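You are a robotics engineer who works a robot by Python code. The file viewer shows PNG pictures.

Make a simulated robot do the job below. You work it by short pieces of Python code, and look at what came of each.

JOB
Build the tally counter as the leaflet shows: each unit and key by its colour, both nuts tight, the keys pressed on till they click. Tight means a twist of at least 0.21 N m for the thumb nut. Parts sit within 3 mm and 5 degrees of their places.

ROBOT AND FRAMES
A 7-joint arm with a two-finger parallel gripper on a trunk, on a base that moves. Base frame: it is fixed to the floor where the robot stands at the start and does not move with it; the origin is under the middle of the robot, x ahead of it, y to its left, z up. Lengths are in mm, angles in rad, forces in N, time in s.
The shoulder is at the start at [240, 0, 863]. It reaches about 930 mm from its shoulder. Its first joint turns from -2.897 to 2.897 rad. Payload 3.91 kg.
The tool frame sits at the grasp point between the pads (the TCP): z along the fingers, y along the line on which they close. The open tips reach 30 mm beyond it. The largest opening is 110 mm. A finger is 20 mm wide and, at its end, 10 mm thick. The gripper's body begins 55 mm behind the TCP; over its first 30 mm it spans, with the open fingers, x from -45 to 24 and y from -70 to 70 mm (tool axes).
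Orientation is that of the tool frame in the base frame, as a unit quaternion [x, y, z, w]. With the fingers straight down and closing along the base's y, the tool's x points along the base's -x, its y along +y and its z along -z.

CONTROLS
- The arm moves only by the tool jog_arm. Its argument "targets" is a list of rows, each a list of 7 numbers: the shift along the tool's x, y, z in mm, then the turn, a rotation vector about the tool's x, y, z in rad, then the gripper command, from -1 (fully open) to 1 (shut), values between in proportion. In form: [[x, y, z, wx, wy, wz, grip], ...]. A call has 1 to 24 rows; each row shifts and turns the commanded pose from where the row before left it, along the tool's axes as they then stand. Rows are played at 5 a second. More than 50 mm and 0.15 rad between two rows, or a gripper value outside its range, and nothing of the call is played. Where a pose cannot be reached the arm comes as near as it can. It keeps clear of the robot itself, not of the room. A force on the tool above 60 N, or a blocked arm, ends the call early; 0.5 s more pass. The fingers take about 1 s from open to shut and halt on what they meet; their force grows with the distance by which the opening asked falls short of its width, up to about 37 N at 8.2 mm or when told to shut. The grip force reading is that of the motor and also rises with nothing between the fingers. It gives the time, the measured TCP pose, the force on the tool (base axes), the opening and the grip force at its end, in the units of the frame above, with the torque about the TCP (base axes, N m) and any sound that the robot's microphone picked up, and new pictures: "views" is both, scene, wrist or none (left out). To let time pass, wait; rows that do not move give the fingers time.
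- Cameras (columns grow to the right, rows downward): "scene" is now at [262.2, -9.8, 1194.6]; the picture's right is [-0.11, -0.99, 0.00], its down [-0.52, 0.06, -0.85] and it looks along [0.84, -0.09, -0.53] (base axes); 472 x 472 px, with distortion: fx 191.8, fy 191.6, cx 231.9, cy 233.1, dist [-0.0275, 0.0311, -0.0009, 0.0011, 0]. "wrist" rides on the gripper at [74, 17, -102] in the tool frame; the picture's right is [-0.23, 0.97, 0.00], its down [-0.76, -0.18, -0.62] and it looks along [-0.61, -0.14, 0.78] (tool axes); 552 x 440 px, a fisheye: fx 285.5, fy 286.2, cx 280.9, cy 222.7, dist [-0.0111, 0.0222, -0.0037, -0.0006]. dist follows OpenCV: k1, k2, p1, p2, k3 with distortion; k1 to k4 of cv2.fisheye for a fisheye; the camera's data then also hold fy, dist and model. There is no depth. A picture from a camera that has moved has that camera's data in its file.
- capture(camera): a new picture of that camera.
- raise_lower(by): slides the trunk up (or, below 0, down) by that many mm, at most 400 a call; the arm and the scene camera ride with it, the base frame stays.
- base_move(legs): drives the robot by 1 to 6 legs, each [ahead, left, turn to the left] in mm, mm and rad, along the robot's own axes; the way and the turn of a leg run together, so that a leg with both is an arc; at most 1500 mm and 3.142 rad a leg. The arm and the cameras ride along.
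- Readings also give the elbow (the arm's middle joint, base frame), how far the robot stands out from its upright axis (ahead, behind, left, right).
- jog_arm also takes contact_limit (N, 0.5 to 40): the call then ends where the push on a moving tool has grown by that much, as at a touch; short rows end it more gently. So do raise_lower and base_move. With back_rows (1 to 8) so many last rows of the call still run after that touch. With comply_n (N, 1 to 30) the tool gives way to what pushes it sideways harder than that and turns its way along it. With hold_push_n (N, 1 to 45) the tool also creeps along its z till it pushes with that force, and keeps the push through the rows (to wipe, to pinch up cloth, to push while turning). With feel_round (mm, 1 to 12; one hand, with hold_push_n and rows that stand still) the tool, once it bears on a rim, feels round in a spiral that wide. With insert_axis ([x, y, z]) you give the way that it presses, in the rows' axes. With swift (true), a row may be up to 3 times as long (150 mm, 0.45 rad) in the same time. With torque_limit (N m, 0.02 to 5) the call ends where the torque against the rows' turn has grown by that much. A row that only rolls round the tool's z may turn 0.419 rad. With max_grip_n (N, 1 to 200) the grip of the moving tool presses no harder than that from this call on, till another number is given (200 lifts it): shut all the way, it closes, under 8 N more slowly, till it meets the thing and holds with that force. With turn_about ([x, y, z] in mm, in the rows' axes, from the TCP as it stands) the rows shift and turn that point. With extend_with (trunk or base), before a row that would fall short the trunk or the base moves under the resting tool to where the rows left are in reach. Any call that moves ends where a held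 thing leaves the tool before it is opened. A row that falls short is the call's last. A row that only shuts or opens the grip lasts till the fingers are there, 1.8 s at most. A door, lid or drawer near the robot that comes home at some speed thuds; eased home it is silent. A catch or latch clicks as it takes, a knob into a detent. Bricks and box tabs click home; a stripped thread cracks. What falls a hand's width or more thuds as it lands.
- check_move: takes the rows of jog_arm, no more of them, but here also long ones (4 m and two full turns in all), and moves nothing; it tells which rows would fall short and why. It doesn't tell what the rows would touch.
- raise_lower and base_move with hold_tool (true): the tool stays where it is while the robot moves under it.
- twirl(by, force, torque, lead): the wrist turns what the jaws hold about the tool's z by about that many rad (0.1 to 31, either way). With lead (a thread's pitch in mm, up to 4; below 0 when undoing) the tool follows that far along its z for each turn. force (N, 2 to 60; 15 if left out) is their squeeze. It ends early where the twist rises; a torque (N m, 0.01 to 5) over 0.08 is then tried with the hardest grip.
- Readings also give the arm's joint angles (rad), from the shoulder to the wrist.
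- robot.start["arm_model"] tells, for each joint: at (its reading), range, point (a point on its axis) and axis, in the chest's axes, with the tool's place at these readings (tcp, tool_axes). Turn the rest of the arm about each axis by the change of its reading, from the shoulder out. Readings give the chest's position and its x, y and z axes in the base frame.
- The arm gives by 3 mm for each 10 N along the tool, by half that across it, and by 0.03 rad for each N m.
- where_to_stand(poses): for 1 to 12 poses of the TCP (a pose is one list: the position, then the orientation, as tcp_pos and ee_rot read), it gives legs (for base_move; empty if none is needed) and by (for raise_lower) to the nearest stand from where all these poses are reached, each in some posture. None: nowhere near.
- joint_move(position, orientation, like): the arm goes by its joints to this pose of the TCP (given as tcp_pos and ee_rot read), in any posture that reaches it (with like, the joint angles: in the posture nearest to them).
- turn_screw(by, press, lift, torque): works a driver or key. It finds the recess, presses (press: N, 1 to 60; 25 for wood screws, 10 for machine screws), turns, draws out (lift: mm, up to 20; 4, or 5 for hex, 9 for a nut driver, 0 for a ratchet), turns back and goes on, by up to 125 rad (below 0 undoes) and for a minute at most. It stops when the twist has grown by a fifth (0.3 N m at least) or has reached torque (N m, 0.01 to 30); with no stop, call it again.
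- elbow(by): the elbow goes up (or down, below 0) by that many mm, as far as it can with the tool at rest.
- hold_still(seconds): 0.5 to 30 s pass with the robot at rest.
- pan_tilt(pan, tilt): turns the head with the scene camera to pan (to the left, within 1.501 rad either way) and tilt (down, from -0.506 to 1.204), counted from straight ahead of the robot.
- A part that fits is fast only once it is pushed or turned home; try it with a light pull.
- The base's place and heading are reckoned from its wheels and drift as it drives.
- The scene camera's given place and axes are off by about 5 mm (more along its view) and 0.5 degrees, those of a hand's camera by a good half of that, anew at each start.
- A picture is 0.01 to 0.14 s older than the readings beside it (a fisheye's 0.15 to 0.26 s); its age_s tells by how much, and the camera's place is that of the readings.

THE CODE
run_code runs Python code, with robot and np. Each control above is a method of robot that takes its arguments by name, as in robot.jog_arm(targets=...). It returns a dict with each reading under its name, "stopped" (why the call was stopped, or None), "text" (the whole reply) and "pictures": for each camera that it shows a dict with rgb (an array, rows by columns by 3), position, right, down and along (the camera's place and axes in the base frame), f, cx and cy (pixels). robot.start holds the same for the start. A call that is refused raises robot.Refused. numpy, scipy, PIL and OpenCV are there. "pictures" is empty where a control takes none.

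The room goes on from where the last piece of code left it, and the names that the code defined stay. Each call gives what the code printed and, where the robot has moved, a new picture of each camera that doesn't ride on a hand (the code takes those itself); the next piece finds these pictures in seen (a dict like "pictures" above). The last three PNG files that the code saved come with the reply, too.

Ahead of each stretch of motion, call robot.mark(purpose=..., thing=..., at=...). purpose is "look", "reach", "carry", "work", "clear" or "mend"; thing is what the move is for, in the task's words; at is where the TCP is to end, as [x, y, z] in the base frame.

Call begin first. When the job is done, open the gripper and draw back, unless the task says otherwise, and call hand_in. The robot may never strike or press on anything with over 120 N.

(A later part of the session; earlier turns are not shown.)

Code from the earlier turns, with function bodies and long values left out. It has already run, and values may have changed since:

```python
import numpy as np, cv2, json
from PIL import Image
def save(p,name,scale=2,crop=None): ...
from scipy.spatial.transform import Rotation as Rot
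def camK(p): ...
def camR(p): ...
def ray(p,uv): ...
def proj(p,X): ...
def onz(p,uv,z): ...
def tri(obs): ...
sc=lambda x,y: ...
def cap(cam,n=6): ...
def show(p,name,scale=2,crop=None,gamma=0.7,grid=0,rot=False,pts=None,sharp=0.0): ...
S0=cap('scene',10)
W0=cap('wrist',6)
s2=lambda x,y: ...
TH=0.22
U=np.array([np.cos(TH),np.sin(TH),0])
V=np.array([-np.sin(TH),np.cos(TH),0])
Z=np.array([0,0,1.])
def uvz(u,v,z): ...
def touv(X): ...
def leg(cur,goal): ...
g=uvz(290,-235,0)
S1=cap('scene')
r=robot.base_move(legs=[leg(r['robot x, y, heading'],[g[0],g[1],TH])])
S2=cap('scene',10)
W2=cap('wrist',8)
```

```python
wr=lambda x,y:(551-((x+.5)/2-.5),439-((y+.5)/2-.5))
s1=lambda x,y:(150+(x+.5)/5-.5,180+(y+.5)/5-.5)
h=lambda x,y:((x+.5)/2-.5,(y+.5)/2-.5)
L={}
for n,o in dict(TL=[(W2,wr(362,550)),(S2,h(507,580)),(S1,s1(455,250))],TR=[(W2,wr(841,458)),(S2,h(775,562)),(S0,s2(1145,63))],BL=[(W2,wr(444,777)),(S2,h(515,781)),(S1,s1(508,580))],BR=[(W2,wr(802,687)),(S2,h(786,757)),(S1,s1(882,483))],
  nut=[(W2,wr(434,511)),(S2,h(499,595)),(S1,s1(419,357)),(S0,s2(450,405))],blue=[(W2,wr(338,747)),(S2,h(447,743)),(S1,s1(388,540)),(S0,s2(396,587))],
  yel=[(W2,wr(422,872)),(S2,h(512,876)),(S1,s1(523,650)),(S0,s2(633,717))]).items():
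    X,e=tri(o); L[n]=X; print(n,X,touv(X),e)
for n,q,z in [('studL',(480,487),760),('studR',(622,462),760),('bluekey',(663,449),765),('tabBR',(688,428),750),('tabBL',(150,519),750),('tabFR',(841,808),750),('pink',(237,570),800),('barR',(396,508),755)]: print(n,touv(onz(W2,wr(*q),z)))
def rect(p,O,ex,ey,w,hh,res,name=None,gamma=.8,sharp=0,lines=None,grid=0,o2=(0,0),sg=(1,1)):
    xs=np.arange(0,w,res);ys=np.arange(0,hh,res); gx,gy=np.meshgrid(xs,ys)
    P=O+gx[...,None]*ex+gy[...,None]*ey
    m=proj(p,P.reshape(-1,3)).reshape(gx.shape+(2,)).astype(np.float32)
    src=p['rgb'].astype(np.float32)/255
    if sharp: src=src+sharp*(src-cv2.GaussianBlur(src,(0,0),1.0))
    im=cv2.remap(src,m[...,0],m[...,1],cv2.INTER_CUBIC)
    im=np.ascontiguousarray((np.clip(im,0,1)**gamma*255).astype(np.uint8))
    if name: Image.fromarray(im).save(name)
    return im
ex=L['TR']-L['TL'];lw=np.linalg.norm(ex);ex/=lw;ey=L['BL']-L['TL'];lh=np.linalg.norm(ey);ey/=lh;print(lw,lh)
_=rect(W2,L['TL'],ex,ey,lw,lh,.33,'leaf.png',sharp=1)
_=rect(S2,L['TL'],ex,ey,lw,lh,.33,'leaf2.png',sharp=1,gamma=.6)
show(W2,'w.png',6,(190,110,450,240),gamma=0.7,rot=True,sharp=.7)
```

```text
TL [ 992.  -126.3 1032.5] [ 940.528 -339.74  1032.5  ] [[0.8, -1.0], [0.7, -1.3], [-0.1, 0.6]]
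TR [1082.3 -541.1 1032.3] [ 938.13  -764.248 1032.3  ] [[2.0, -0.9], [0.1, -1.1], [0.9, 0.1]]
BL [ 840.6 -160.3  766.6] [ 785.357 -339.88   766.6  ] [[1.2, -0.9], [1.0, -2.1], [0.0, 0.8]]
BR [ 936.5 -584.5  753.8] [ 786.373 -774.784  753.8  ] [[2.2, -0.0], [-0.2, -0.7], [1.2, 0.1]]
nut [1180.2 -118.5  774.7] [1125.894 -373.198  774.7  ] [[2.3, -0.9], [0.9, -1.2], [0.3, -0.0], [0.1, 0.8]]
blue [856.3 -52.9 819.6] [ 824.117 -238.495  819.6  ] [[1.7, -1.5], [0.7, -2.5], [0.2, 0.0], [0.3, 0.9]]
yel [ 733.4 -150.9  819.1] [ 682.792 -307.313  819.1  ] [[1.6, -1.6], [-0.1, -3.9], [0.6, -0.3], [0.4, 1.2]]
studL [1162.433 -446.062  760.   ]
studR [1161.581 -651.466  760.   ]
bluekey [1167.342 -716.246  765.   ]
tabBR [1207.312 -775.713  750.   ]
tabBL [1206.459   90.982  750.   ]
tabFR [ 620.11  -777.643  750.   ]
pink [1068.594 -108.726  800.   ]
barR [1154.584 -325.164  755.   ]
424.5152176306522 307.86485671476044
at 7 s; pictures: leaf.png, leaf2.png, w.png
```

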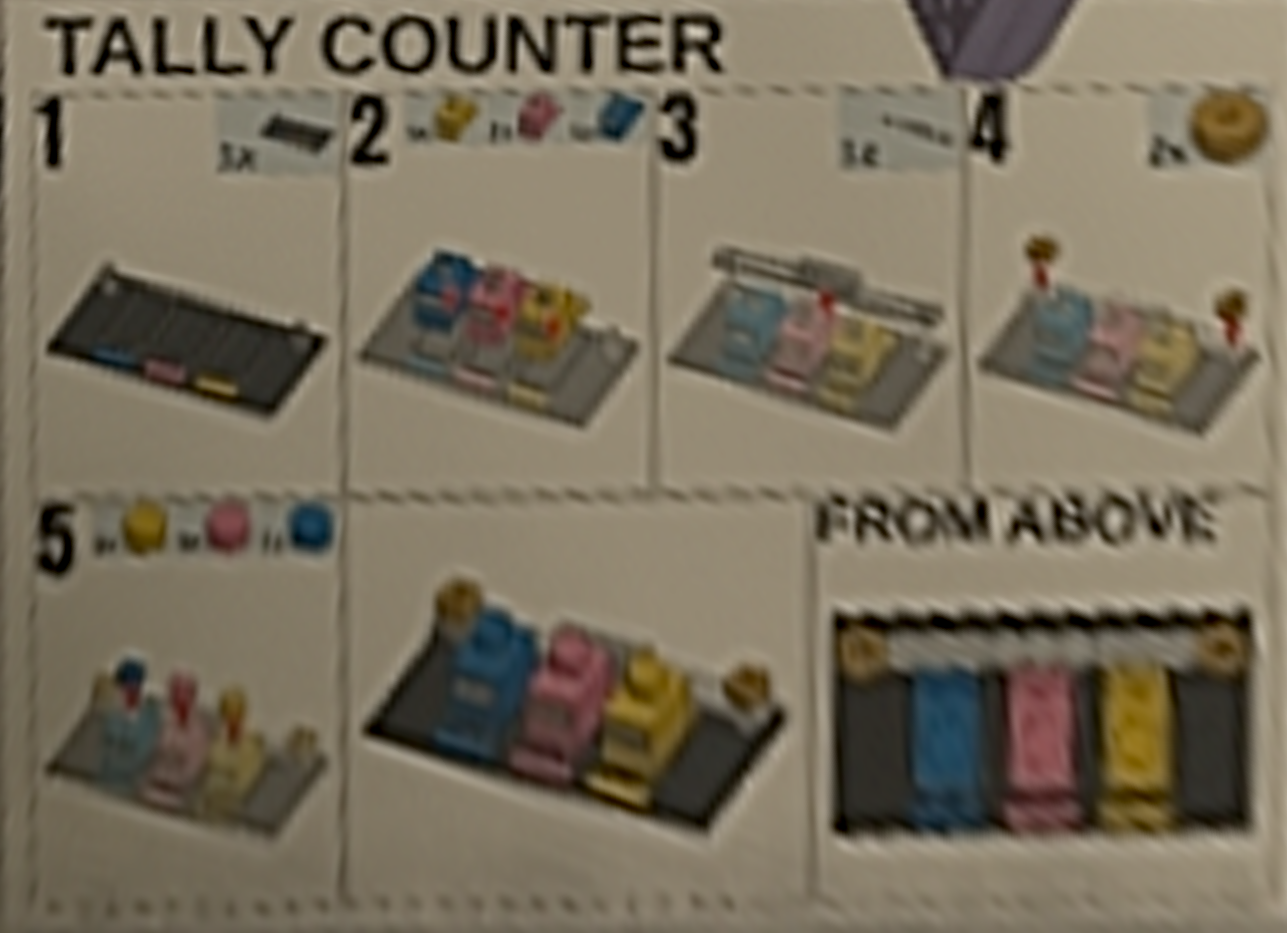

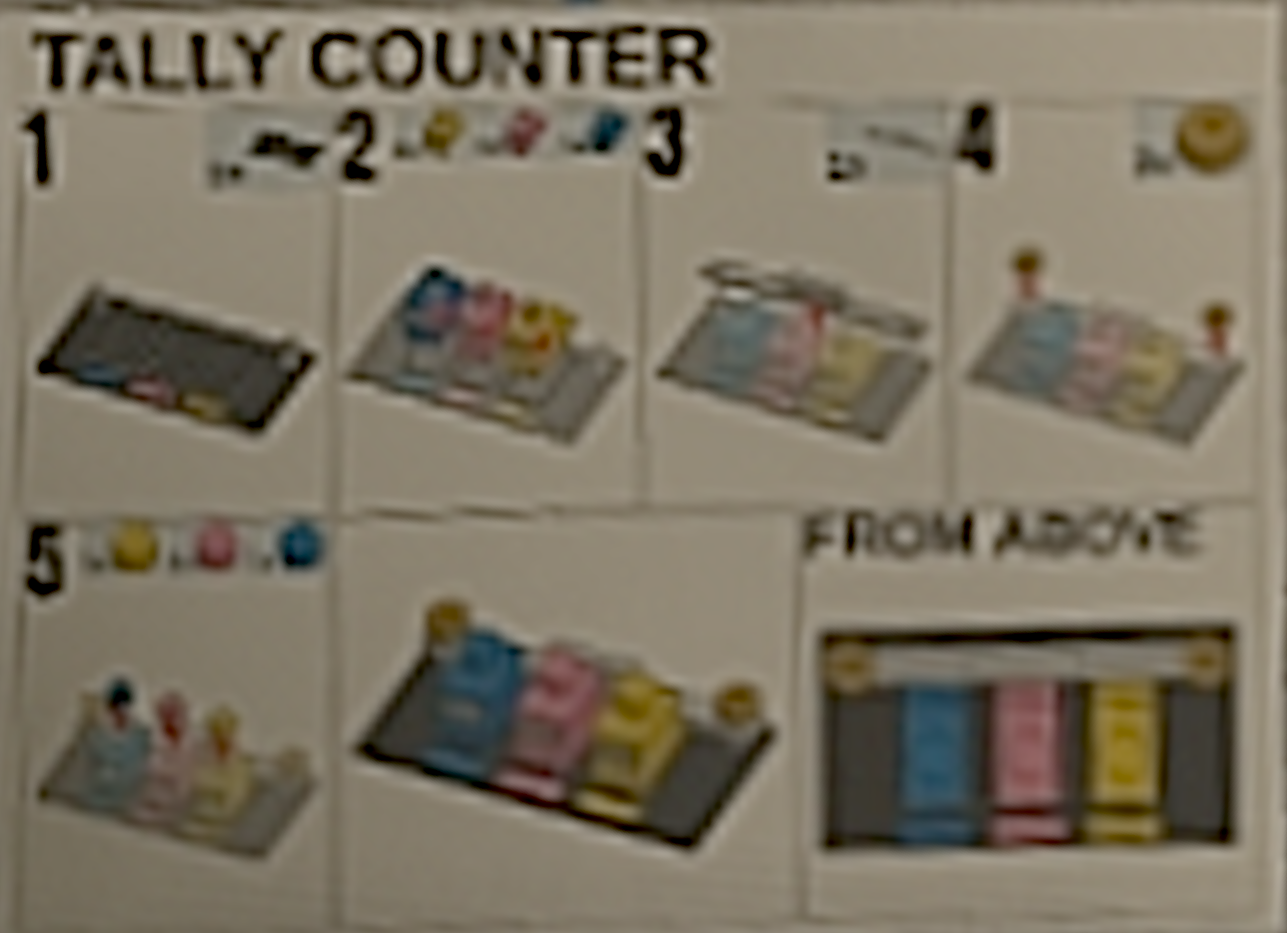

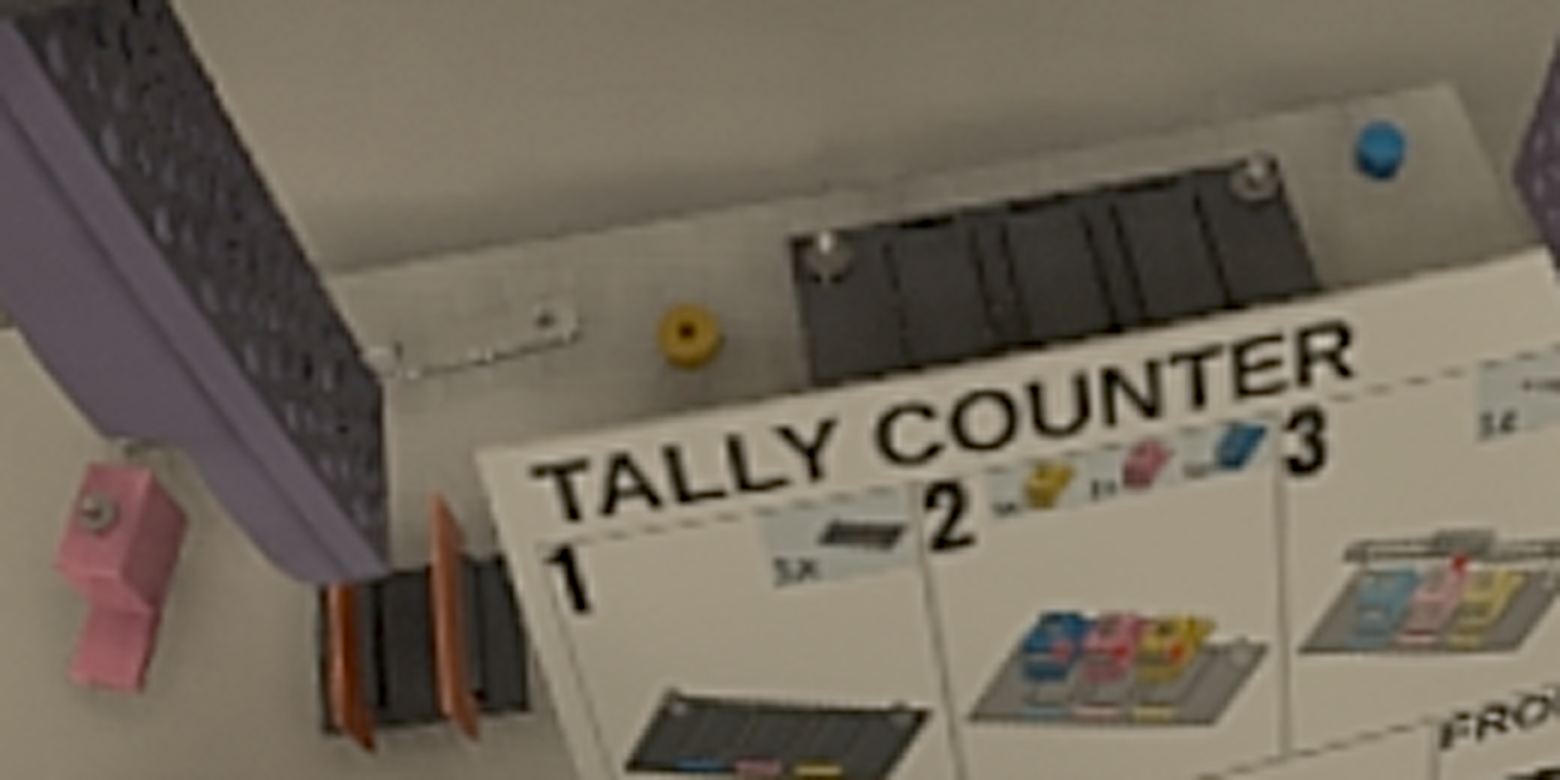

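```python
show(W2,'w.png',8,(0,110,160,240),gamma=0.5,grid=10)
show(W2,'w2.png',8,(440,40,552,200),gamma=0.5,grid=10)
show(S2,'s.png',8,(360,300,472,400),gamma=0.5,grid=10)
AM=robot.start['arm_model']
def fk(q,chest_p,chest_R):
    R=np.eye(3);t=np.zeros(3);pts=[];axs=[]
    for i in range(7):
        p=np.array(AM['point'][i]);ax=np.array(AM['axis'][i]);ax=ax/np.linalg.norm(ax)
        pts.append(R@p+t);axs.append(R@ax)
        Ri=Rot.from_rotvec(ax*(q[i]-AM['at'][i])).as_matrix()
        t=R@(p-Ri@p)+t;R=R@Ri
    tcp=R@np.array(AM['tcp'])+t;Rt=R@np.array(AM['tool_axes']).T
    W=lambda x:chest_R@x+chest_p
    return W(tcp),chest_R@Rt,[W(p) for p in pts],[chest_R@a for a in axs]
cp=np.array(r['chest position']);cR=np.array(r['chest axes']).T
print(fk(r['joint angles'],cp,cR)[:3])
```

```text
(array([ 878.308, -268.987, 1319.676]), array([[-0.972, -0.234, -0.001],
       [-0.234,  0.972, -0.001],
       [ 0.001, -0.001, -1.   ]]), [array([ 565.65, -109.27, 1243.47]), array([ 565.62, -109.27, 1143.47]), array([ 639.848,  -54.894, 1200.027]), array([ 820.417,   42.817, 1350.26 ]), array([ 856.116,  -48.237, 1420.561]), array([ 878.415, -268.781, 1524.676]), array([ 878.37 , -268.818, 1454.676])])
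at 7 s; pictures: w.png, w2.png, s.png
```

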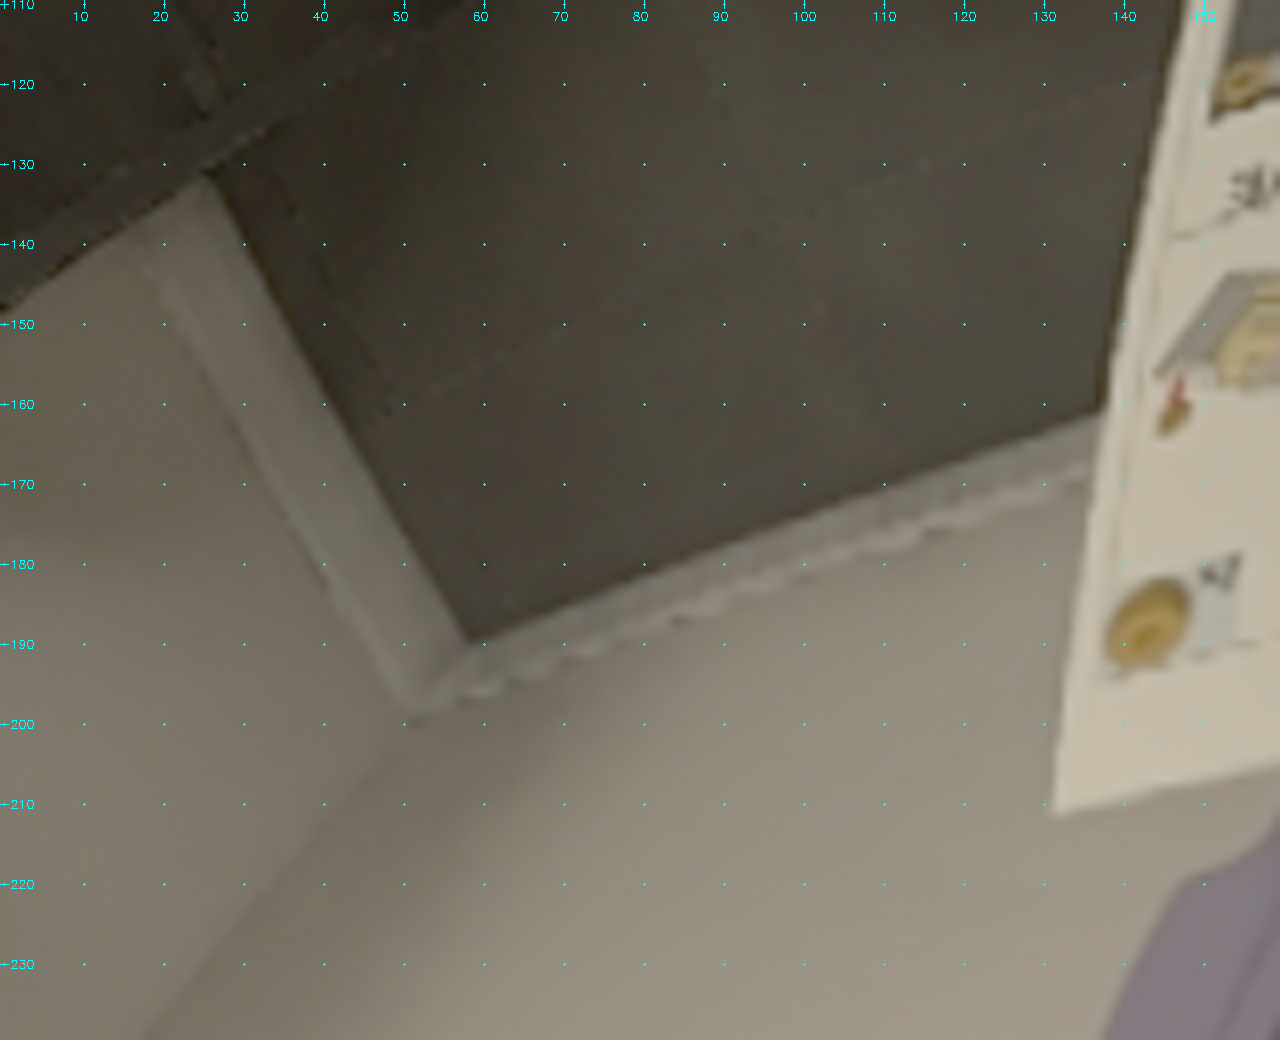

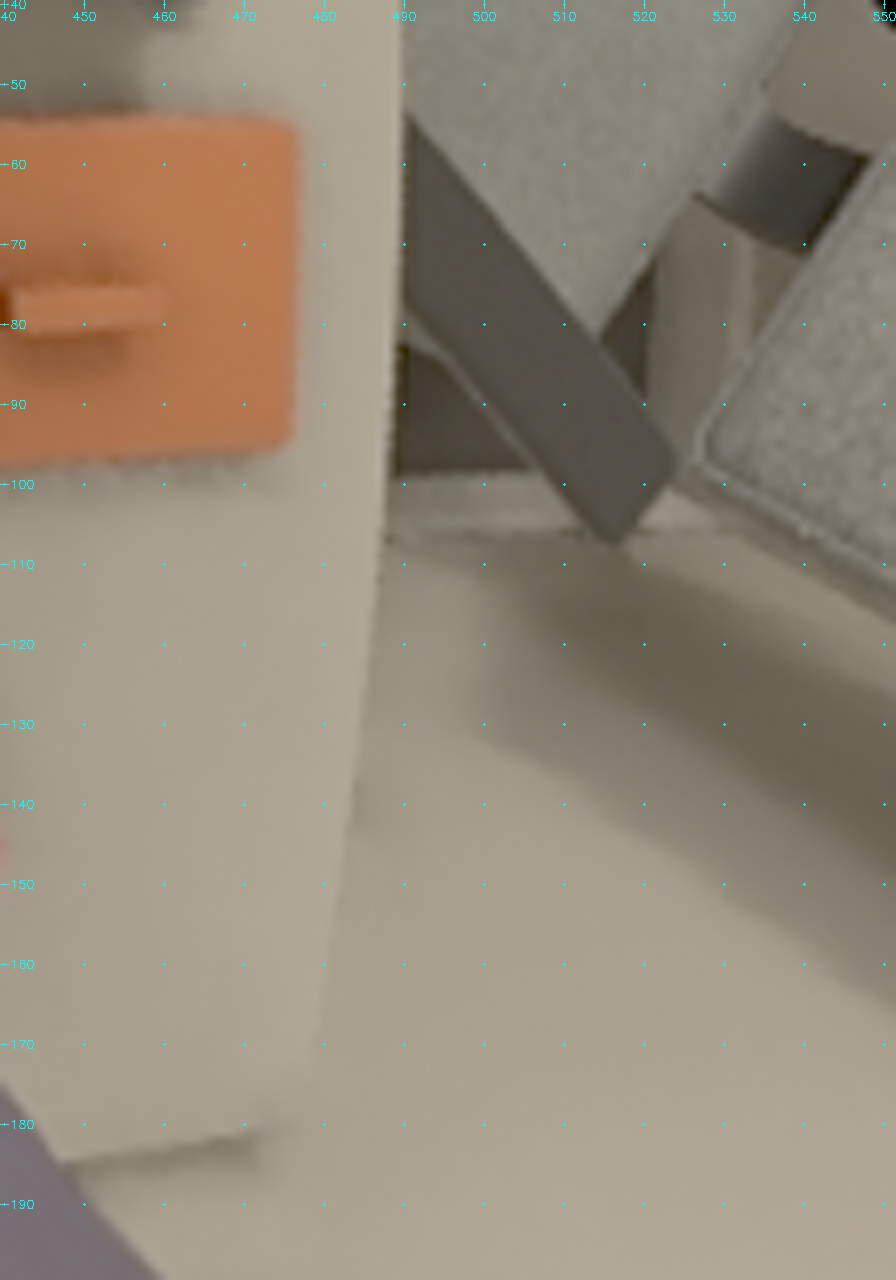

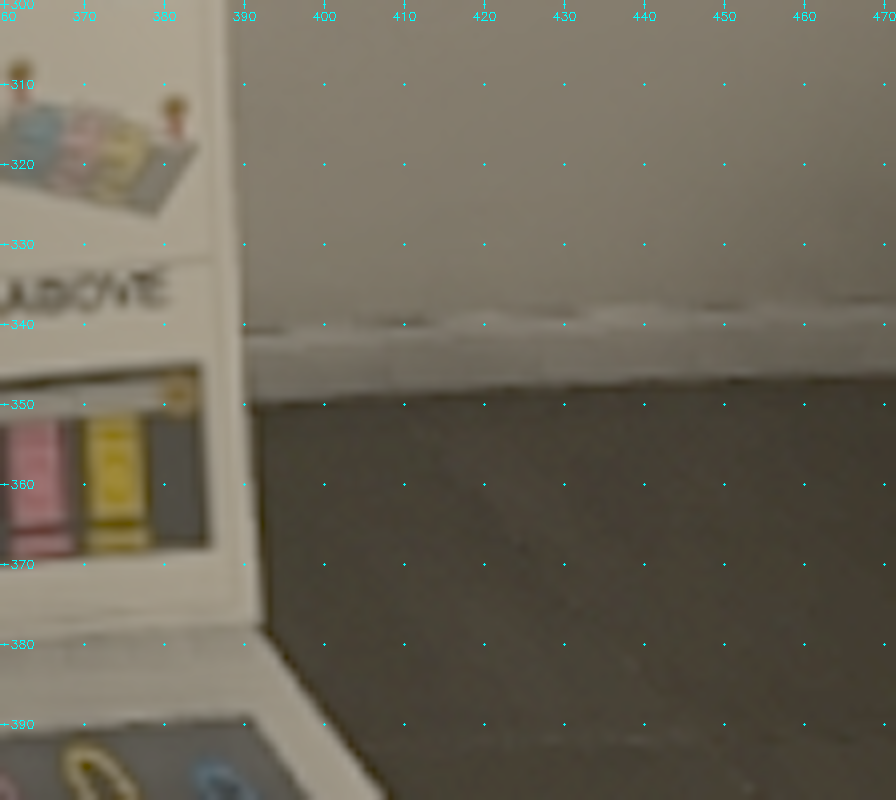

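```python
for p,q in [(W2,(58.5,190)),(W2,(100,174)),(W2,(137,161)),(W2,(490,99)),(W2,(505,98.3)),(S2,(392,350)),(S2,(440,347.5)),(S2,(470,346.5))]: print(touv(onz(p,q,0)))
def top(p,z,u0,u1,v0,v1,res,name,gamma=.7,sharp=.7,step=50,lines=None,pts=None):
    # picture: up = +u, left = +v
    im=rect(p,uvz(u1,v1,z),-V,-U,v1-v0,u1-u0,res,None,gamma,sharp)
    T=lambda u,v:(int(round((v1-v)/res)),int(round((u1-u)/res)))
    for u in range(int(np.ceil(u0/step))*step,int(u1)+1,step):
        cv2.putText(im,str(u),(2,T(u,0)[1]+4),0,.4,(0,255,255),1)
        for v in range(int(np.ceil(v0/step))*step,int(v1)+1,step): cv2.circle(im,T(u,v),1,(0,255,255),-1)
    for v in range(int(np.ceil(v0/step))*step,int(v1)+1,step): cv2.putText(im,str(v),(T(0,v)[0]-18,12),0,.4,(0,255,255),1)
    for l in lines or []:
        for i in range(len(l)-1): cv2.line(im,T(*l[i][:2]),T(*l[i+1][:2]),(0,255,0),1,cv2.LINE_AA)
    for q in pts or []: cv2.drawMarker(im,T(*q[:2]),(255,0,0),cv2.MARKER_CROSS,11,1)
    Image.fromarray(im).save(name)
    return lambda x,y:np.array([u1-y*res,v1-x*res,z])
top(W2,750,600,1250,-800,110,.65,'top.png')
for n,o in dict(TL=[(W2,wr(362,550)),(S2,h(507,580))],TR=[(W2,wr(841,458)),(S2,h(775,562))],BL=[(W2,wr(444,777)),(S2,h(515,781))],BR=[(W2,wr(802,687)),(S2,h(786,757))],mat=[(W2,wr(507,792)),(S2,h(564,801))],mat2=[(W2,wr(790,714)),(S2,h(782,779))],
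  nut=[(W2,wr(434,511)),(S2,h(499,595))],blue=[(W2,wr(338,747)),(S2,h(447,743))],yel=[(W2,wr(422,872)),(S2,h(512,876))]).items():
    X,e=tri(o); print(n,touv(X),e)
show(W0,'w.png',12,(320,195,420,265),gamma=.7,rot=True,sharp=.7)
show(W2,'w2.png',10,(300,0,420,100),gamma=.7,rot=True,sharp=.7)
```

```text
[ 1190.728 -2194.038     0.   ]
[ 1189.931 -1734.051     0.   ]
[ 1188.432 -1416.839     0.   ]
[1187.098  706.811    0.   ]
[1184.694  830.1      0.   ]
[ 1189.697 -1471.769     0.   ]
[ 1192.139 -1824.243     0.   ]
[ 1195.855 -2034.527     0.   ]
TL [ 947.471 -338.935 1020.7  ] [[-0.4, -0.6], [-0.2, -0.3]]
TR [ 951.073 -786.099 1011.7  ] [[0.6, 0.2], [0.5, 0.1]]
BL [ 789.491 -339.267  739.7  ] [[-0.1, -0.1], [-0.1, -0.1]]
BR [ 786.978 -784.449  742.4  ] [[0.9, 0.3], [1.1, 0.5]]
mat [ 759.355 -407.127  742.1  ] [[-0.3, -0.2], [-0.2, -0.2]]
mat2 [ 760.184 -753.967  744.3  ] [[1.3, 0.4], [1.6, 0.8]]
nut [1153.495 -375.784  732.6  ] [[-0.0, -0.0], [-0.0, -0.0]]
blue [ 830.434 -234.989  792.1  ] [[-0.6, -0.6], [-0.4, -0.6]]
yel [ 682.846 -307.53   795.5  ] [[-0.7, -0.6], [-0.6, -0.9]]
at 7 s; pictures: top.png, w.png, w2.png
```

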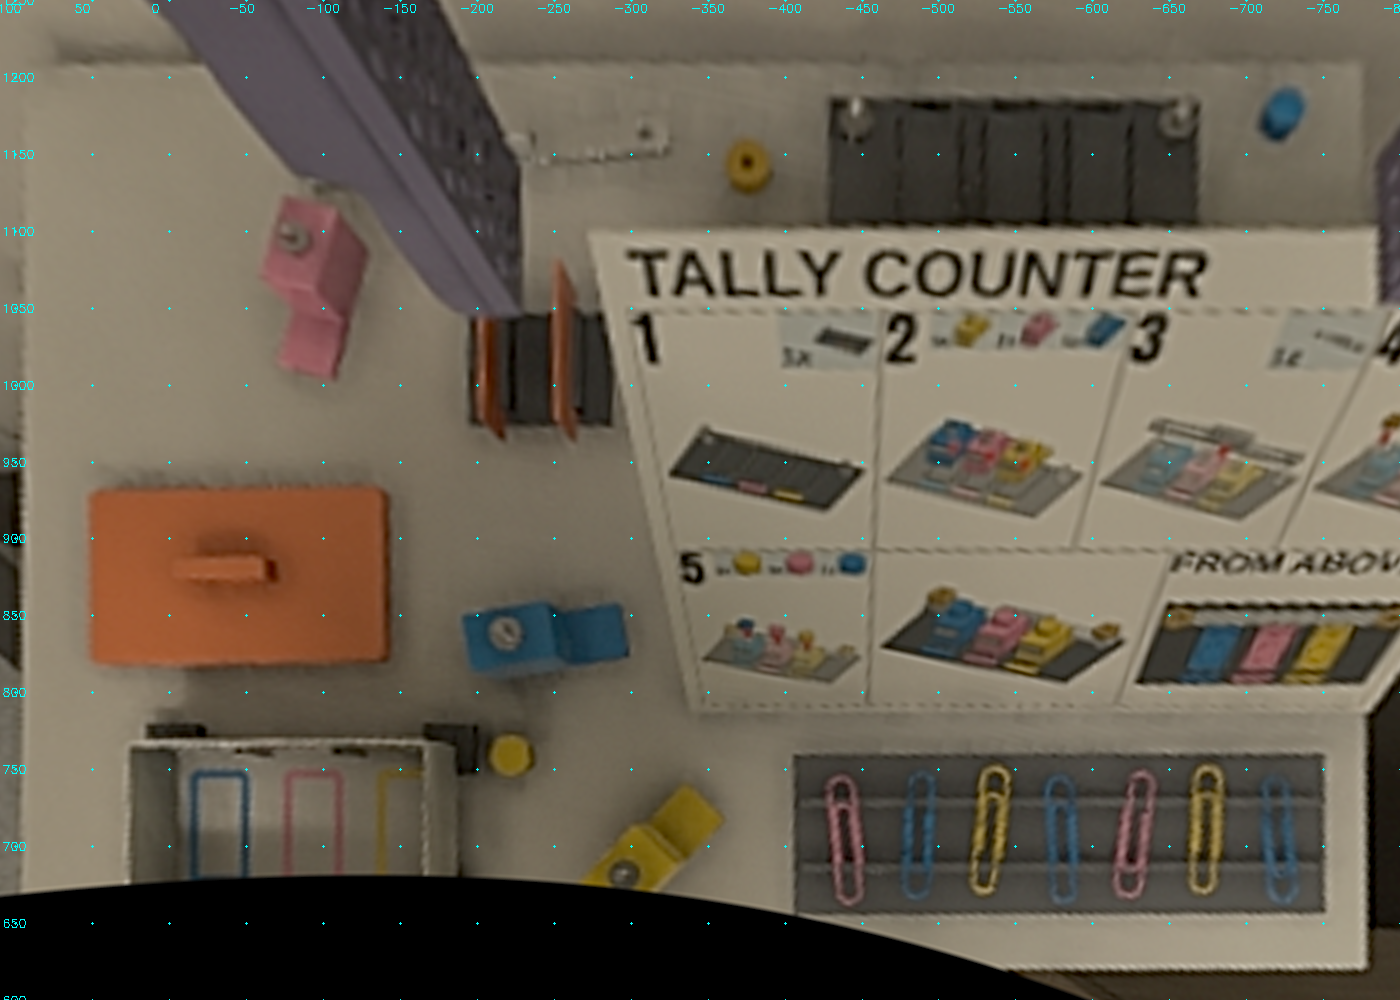

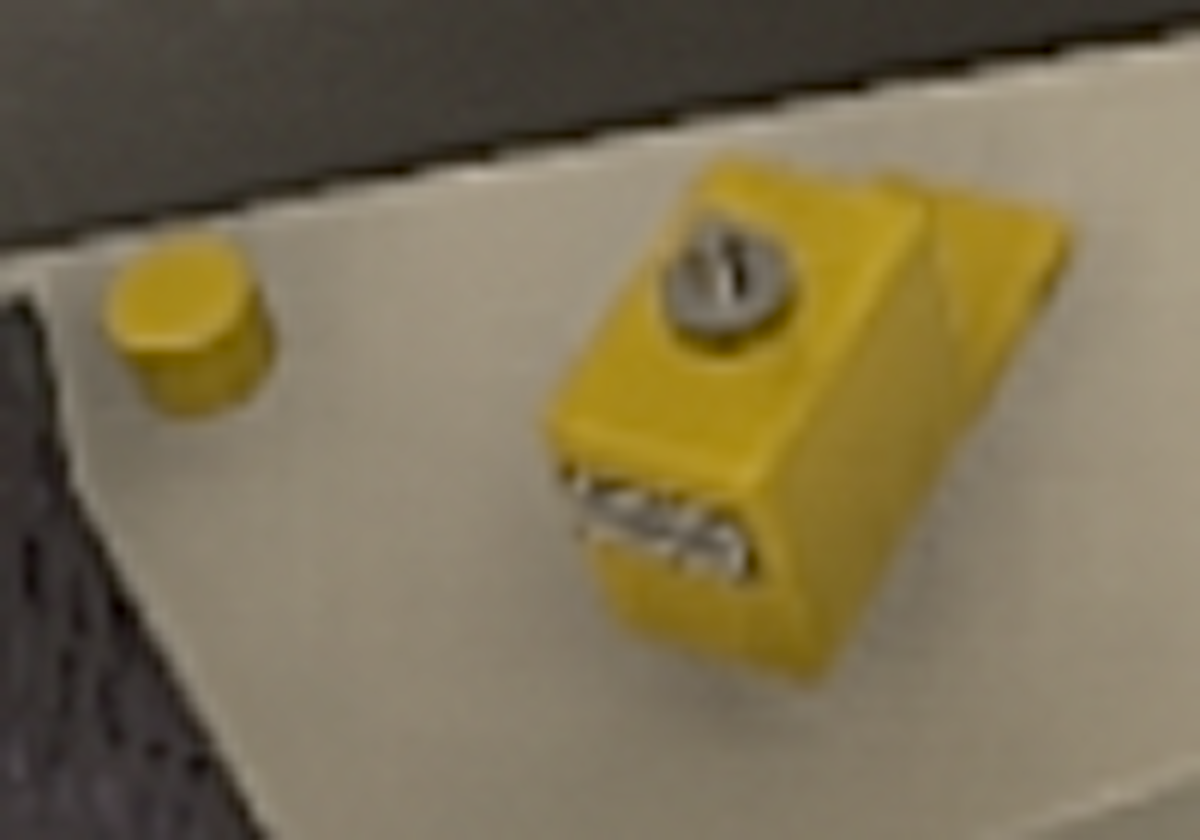

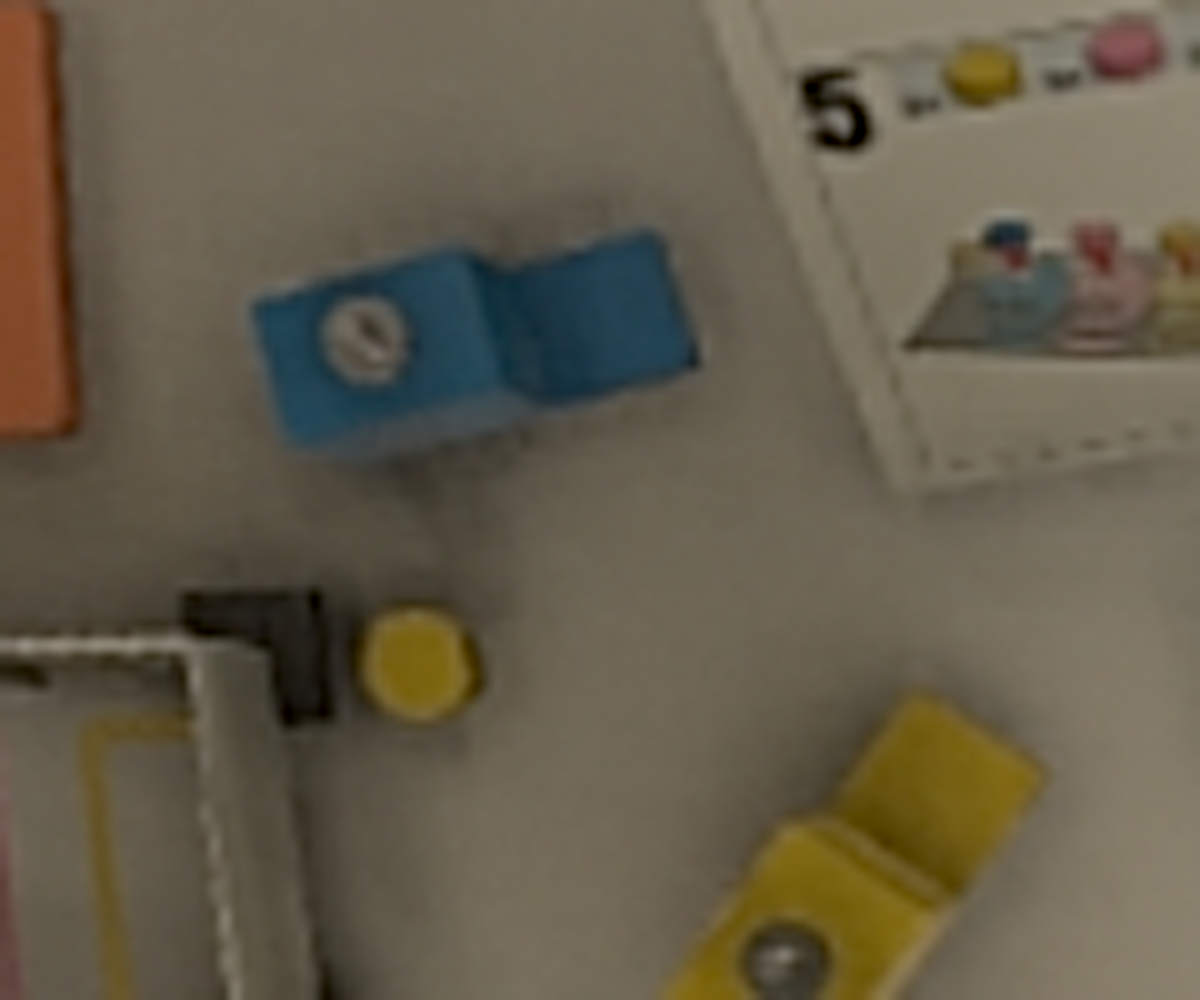

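```python
from scipy.spatial.transform import Slerp
R0=np.diag([-1.,1,-1])
def Rt(yaw=0,tilt=0,side=0):
    # yaw (deg) about vertical, from table axes; tilt (deg): fingers swing away from the camera side
    return Rot.from_rotvec(Z*(TH+np.radians(yaw))).as_matrix()@Rot.from_euler('YX',[-tilt,side],degrees=True).as_matrix()@R0
ST={'r':r}
def upd(x):
    if 'tcp_pos' in x: ST['r']=x
    return x
def pose(): return np.array(ST['r']['tcp_pos'],float),Rot.from_quat(ST['r']['ee_rot']).as_matrix()
def ang(R):
    e=Rot.from_matrix(R@R0).as_euler('ZYX',degrees=True); return np.array([e[0]-np.degrees(TH),-e[1],e[2]])
def gw(w): return float(np.clip(1-2*w/110,-1,1))
ST['g']=-1.
def rep(x=None):
    x=x or ST['r']; p,R=pose()
    print('t',x['time_s'],'uvz',touv(p).round(1),'ang',ang(R).round(1),'w',x['gripper_width'],'gf',x['grasp_force'],'F',touv(x['wrist_force']).round(1),'T',touv(x['wrist_torque']).round(2),'stop',x['stopped'])
    print('   q',x['joint angles'],'elbow',touv(x['elbow']).round(),'sh',touv(np.array(x['chest position'])+100*np.array(x['chest axes'][0])).round())
    known=('time_s','tcp_pos','ee_rot','wrist_force','wrist_torque','gripper_width','grasp_force','joint angles','elbow','trunk travel','robot x','stands out','chest ','head pan')
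    for l in x['text'].split('\n'):
        if not l.startswith(known): print('   >',l)
def mkrows(wps,step=40,astep=.13,blend=40,start=None,ease=True):
    # wps: (uvz, R, opening or None); corners are rounded, the ends eased
    p0,Ra=start or pose(); P=[p0];Rs=[Ra];G=[ST['g']]
    for w in wps:
        P.append(uvz(*w[0]));Rs.append(Rs[-1] if w[1] is None else w[1]);G.append(G[-1] if len(w)<3 or w[2] is None else gw(w[2]))
    P=np.array(P);RR=Rot.from_matrix(Rs)
    d=[max(np.linalg.norm(P[i+1]-P[i])/step,(RR[i].inv()*RR[i+1]).magnitude()/astep,.05) for i in range(len(P)-1)]
    T=np.r_[0,np.cumsum(d)];sl=Slerp(T,RR)
    lin=lambda t:np.array([np.interp(t,T,P[:,k]) for k in range(3)])
    def pos(t):
        for i in range(1,len(T)-1):
            b=min(blend/step,d[i-1]/2,d[i]/2)
            if abs(t-T[i])<b:
                s=(t-T[i]+b)/(2*b); return (1-s)**2*lin(T[i]-b)+2*s*(1-s)*P[i]+s*s*lin(T[i]+b)
        return lin(t)
    n=1
    while True:
        v=np.ones(n)
        if ease and n>=2: v[-1]=.45
        if ease and n>=3: v[0]=.55
        if v.sum()>=T[-1]: break
        n+=1
    ts=np.cumsum(v)/v.sum()*T[-1];ts[-1]=T[-1]
    rows=[];pp=p0;Rp=Ra;path=[]
    for t in ts:
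        p=pos(t);R=sl(min(t,T[-1])).as_matrix()
        rows.append([*map(float,Rp.T@(p-pp)),*map(float,Rot.from_matrix(Rp.T@R).as_rotvec()),float(np.interp(t,T,G))]);pp=p;Rp=R;path.append((p,R))
    return rows,path
def go(wps,step=40,astep=.13,blend=40,ease=True,quiet=False,**kw):
    rows,path=mkrows(wps,step,astep,blend,ease=ease)
    k=int(np.ceil(len(rows)/24));m=int(np.ceil(len(rows)/k))
    for i in range(0,len(rows),m):
        x=upd(robot.jog_arm(targets=rows[i:i+m],**kw));ST['g']=rows[min(i+m,len(rows))-1][6]
        if x['stopped']: break
    if not quiet or x['stopped']: rep(x)
    return x
def chk(wps,**kw):
    rows,_=mkrows(wps,**kw); print(len(rows),robot.check_move(targets=rows[:24])['text'])
def mark(purpose,thing,at): robot.mark(purpose=purpose,thing=thing,at=[float(c) for c in uvz(*at)])
PIC={}
def wcap(name,n=8):
    p=cap('wrist',n); p['tcp'],p['R']=pose(); p['w']=ST['r']['gripper_width'];p['base']=ST['r']['robot x, y, heading']; PIC[name]=p; return p
W2['tcp'],W2['R']=pose();W2['w']=110;W2['base']=r['robot x, y, heading'];PIC['W2']=W2
rep()
wp=[((1050,-520,1130),Rt(0))]
chk(wp)
mark('look','base plate and second nut behind the leaflet',wp[-1][0])
x=go(wp)
A=wcap('A');SA=cap('scene')
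show(A,'w.png',2,gamma=.7,rot=True,sharp=.5);_=top(A,765,880,1260,-800,-200,.42,'top.png');show(SA,'s.png',2,gamma=.6)
```

```text
t 6.6 uvz [ 797.5 -452.5 1319.6] ang [ 0.9 -0.   0. ] w 109.9 gf 0.0 F [0.1 0.1 0.6] T [-0.01 -0.02  0.  ] stop None
   q [-0.396, 2.122, 0.913, 1.74, 0.84, 2.009, 1.435] elbow [ 812. -136. 1349.] sh [ 528. -230. 1143.]
10 every row is in reach
t 9.0 uvz [1050.4 -518.4 1129.8] ang [-0.1 -0.1 -0.1] w 109.9 gf 0.0 F [0.3 0.  0. ] T [ 0.01 -0.02 -0.01] stop None
   q [-0.117, 1.822, 1.391, 1.232, 1.384, 1.82, 1.998] elbow [ 876. -215. 1238.] sh [ 528. -230. 1144.]
   > joints allow a turn about the tool's z of: [0.873, -5.061]
at 9 s; pictures: scene, w.png, top.png, s.png
```

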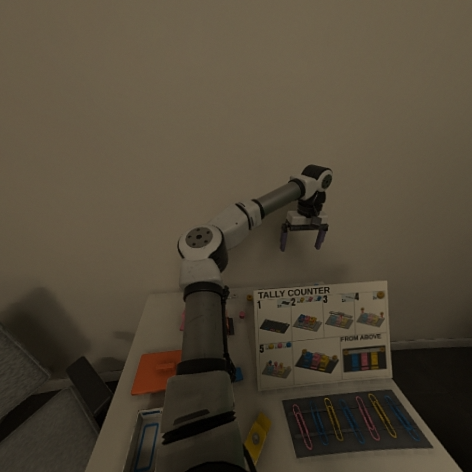

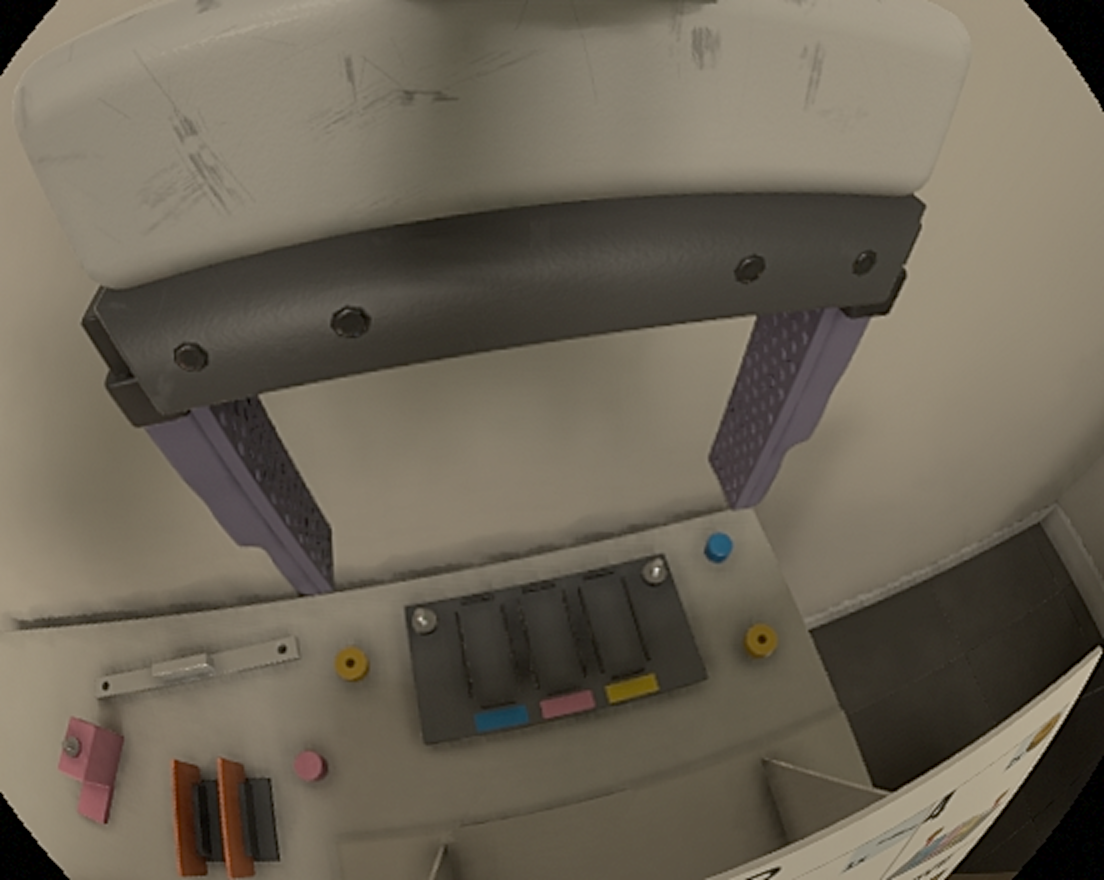

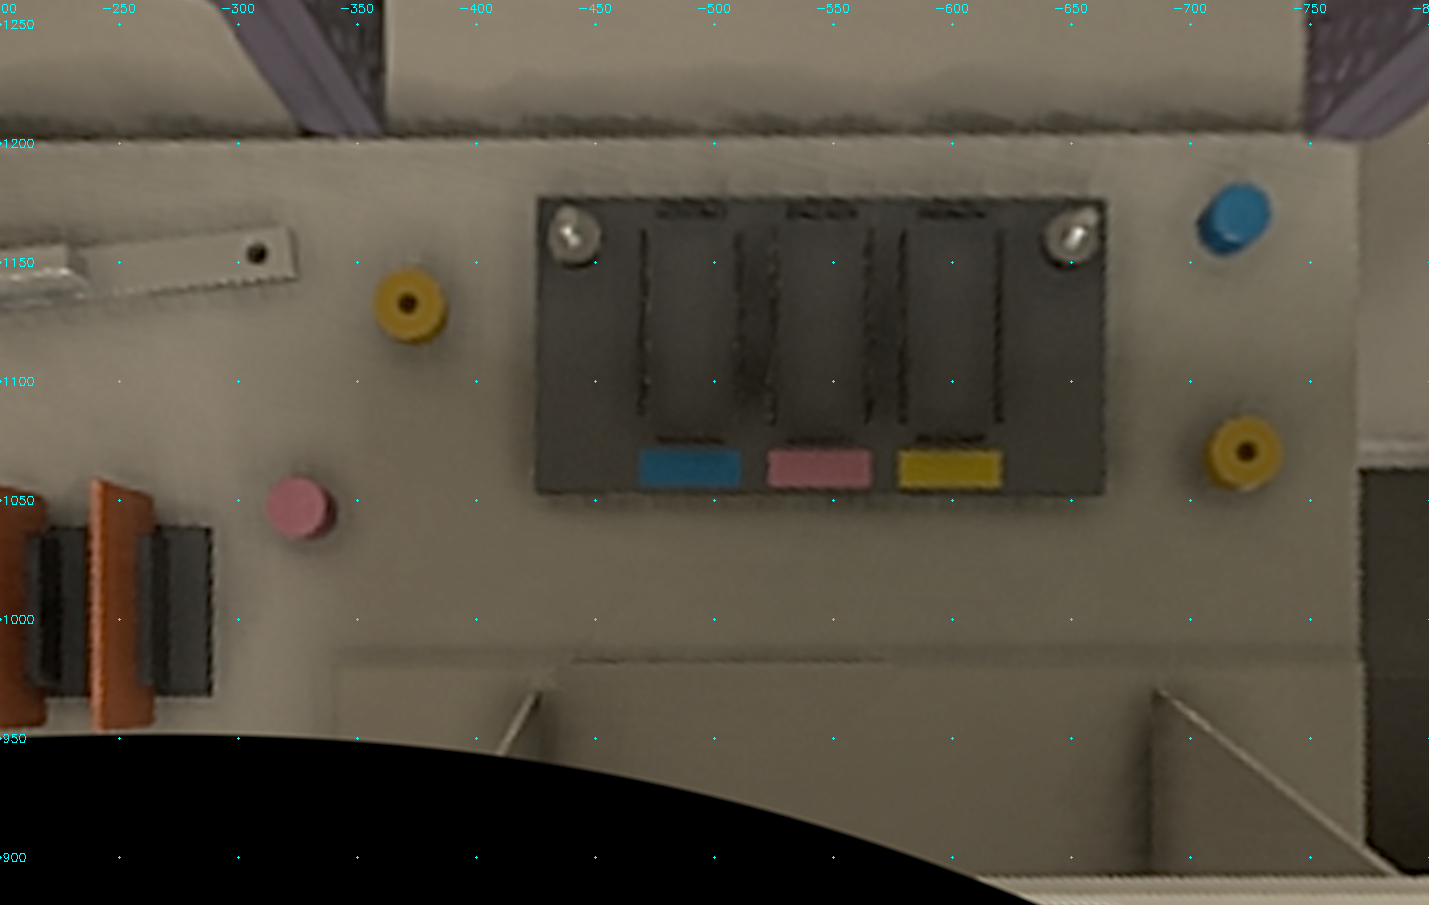

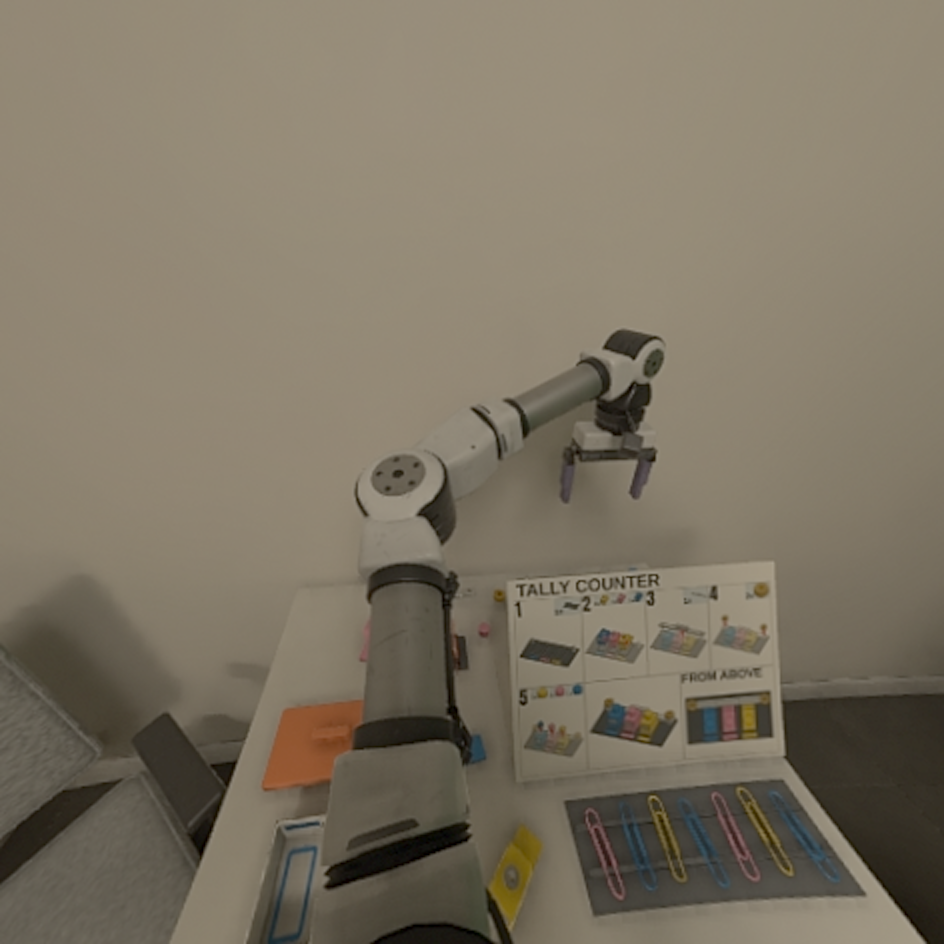

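```python
show(A,'a1.png',9,(0,90,160,200),gamma=0.5,grid=10)
show(A,'a2.png',7,(160,55,380,185),gamma=0.55,grid=10,sharp=.7)
show(W2,'a3.png',9,(195,160,365,235),gamma=0.55,grid=10,sharp=.7)
print(touv(A['position']),touv(W2['position']),ST['r']['chest axes'])
for p in (A,W2): print(p['R'].T@(p['position']-p['tcp']), (p['R'].T@camR(p)).T)
```

```text
[ 977.745 -500.947 1232.5  ] [ 723.848 -436.69  1422.7  ] [[0.9721, 0.2345, 0.0], [-0.2345, 0.9721, -0.0001], [-0.0001, 0.0001, 1.0]]
[  72.891   17.178 -102.57 ] [[-0.226  0.974  0.   ]
 [-0.762 -0.176 -0.623]
 [-0.607 -0.141  0.782]]
[  73.344   17.064 -103.1  ] [[-0.227  0.974  0.001]
 [-0.763 -0.178 -0.622]
 [-0.605 -0.142  0.783]]
at 9 s; pictures: a1.png, a2.png, a3.png
```

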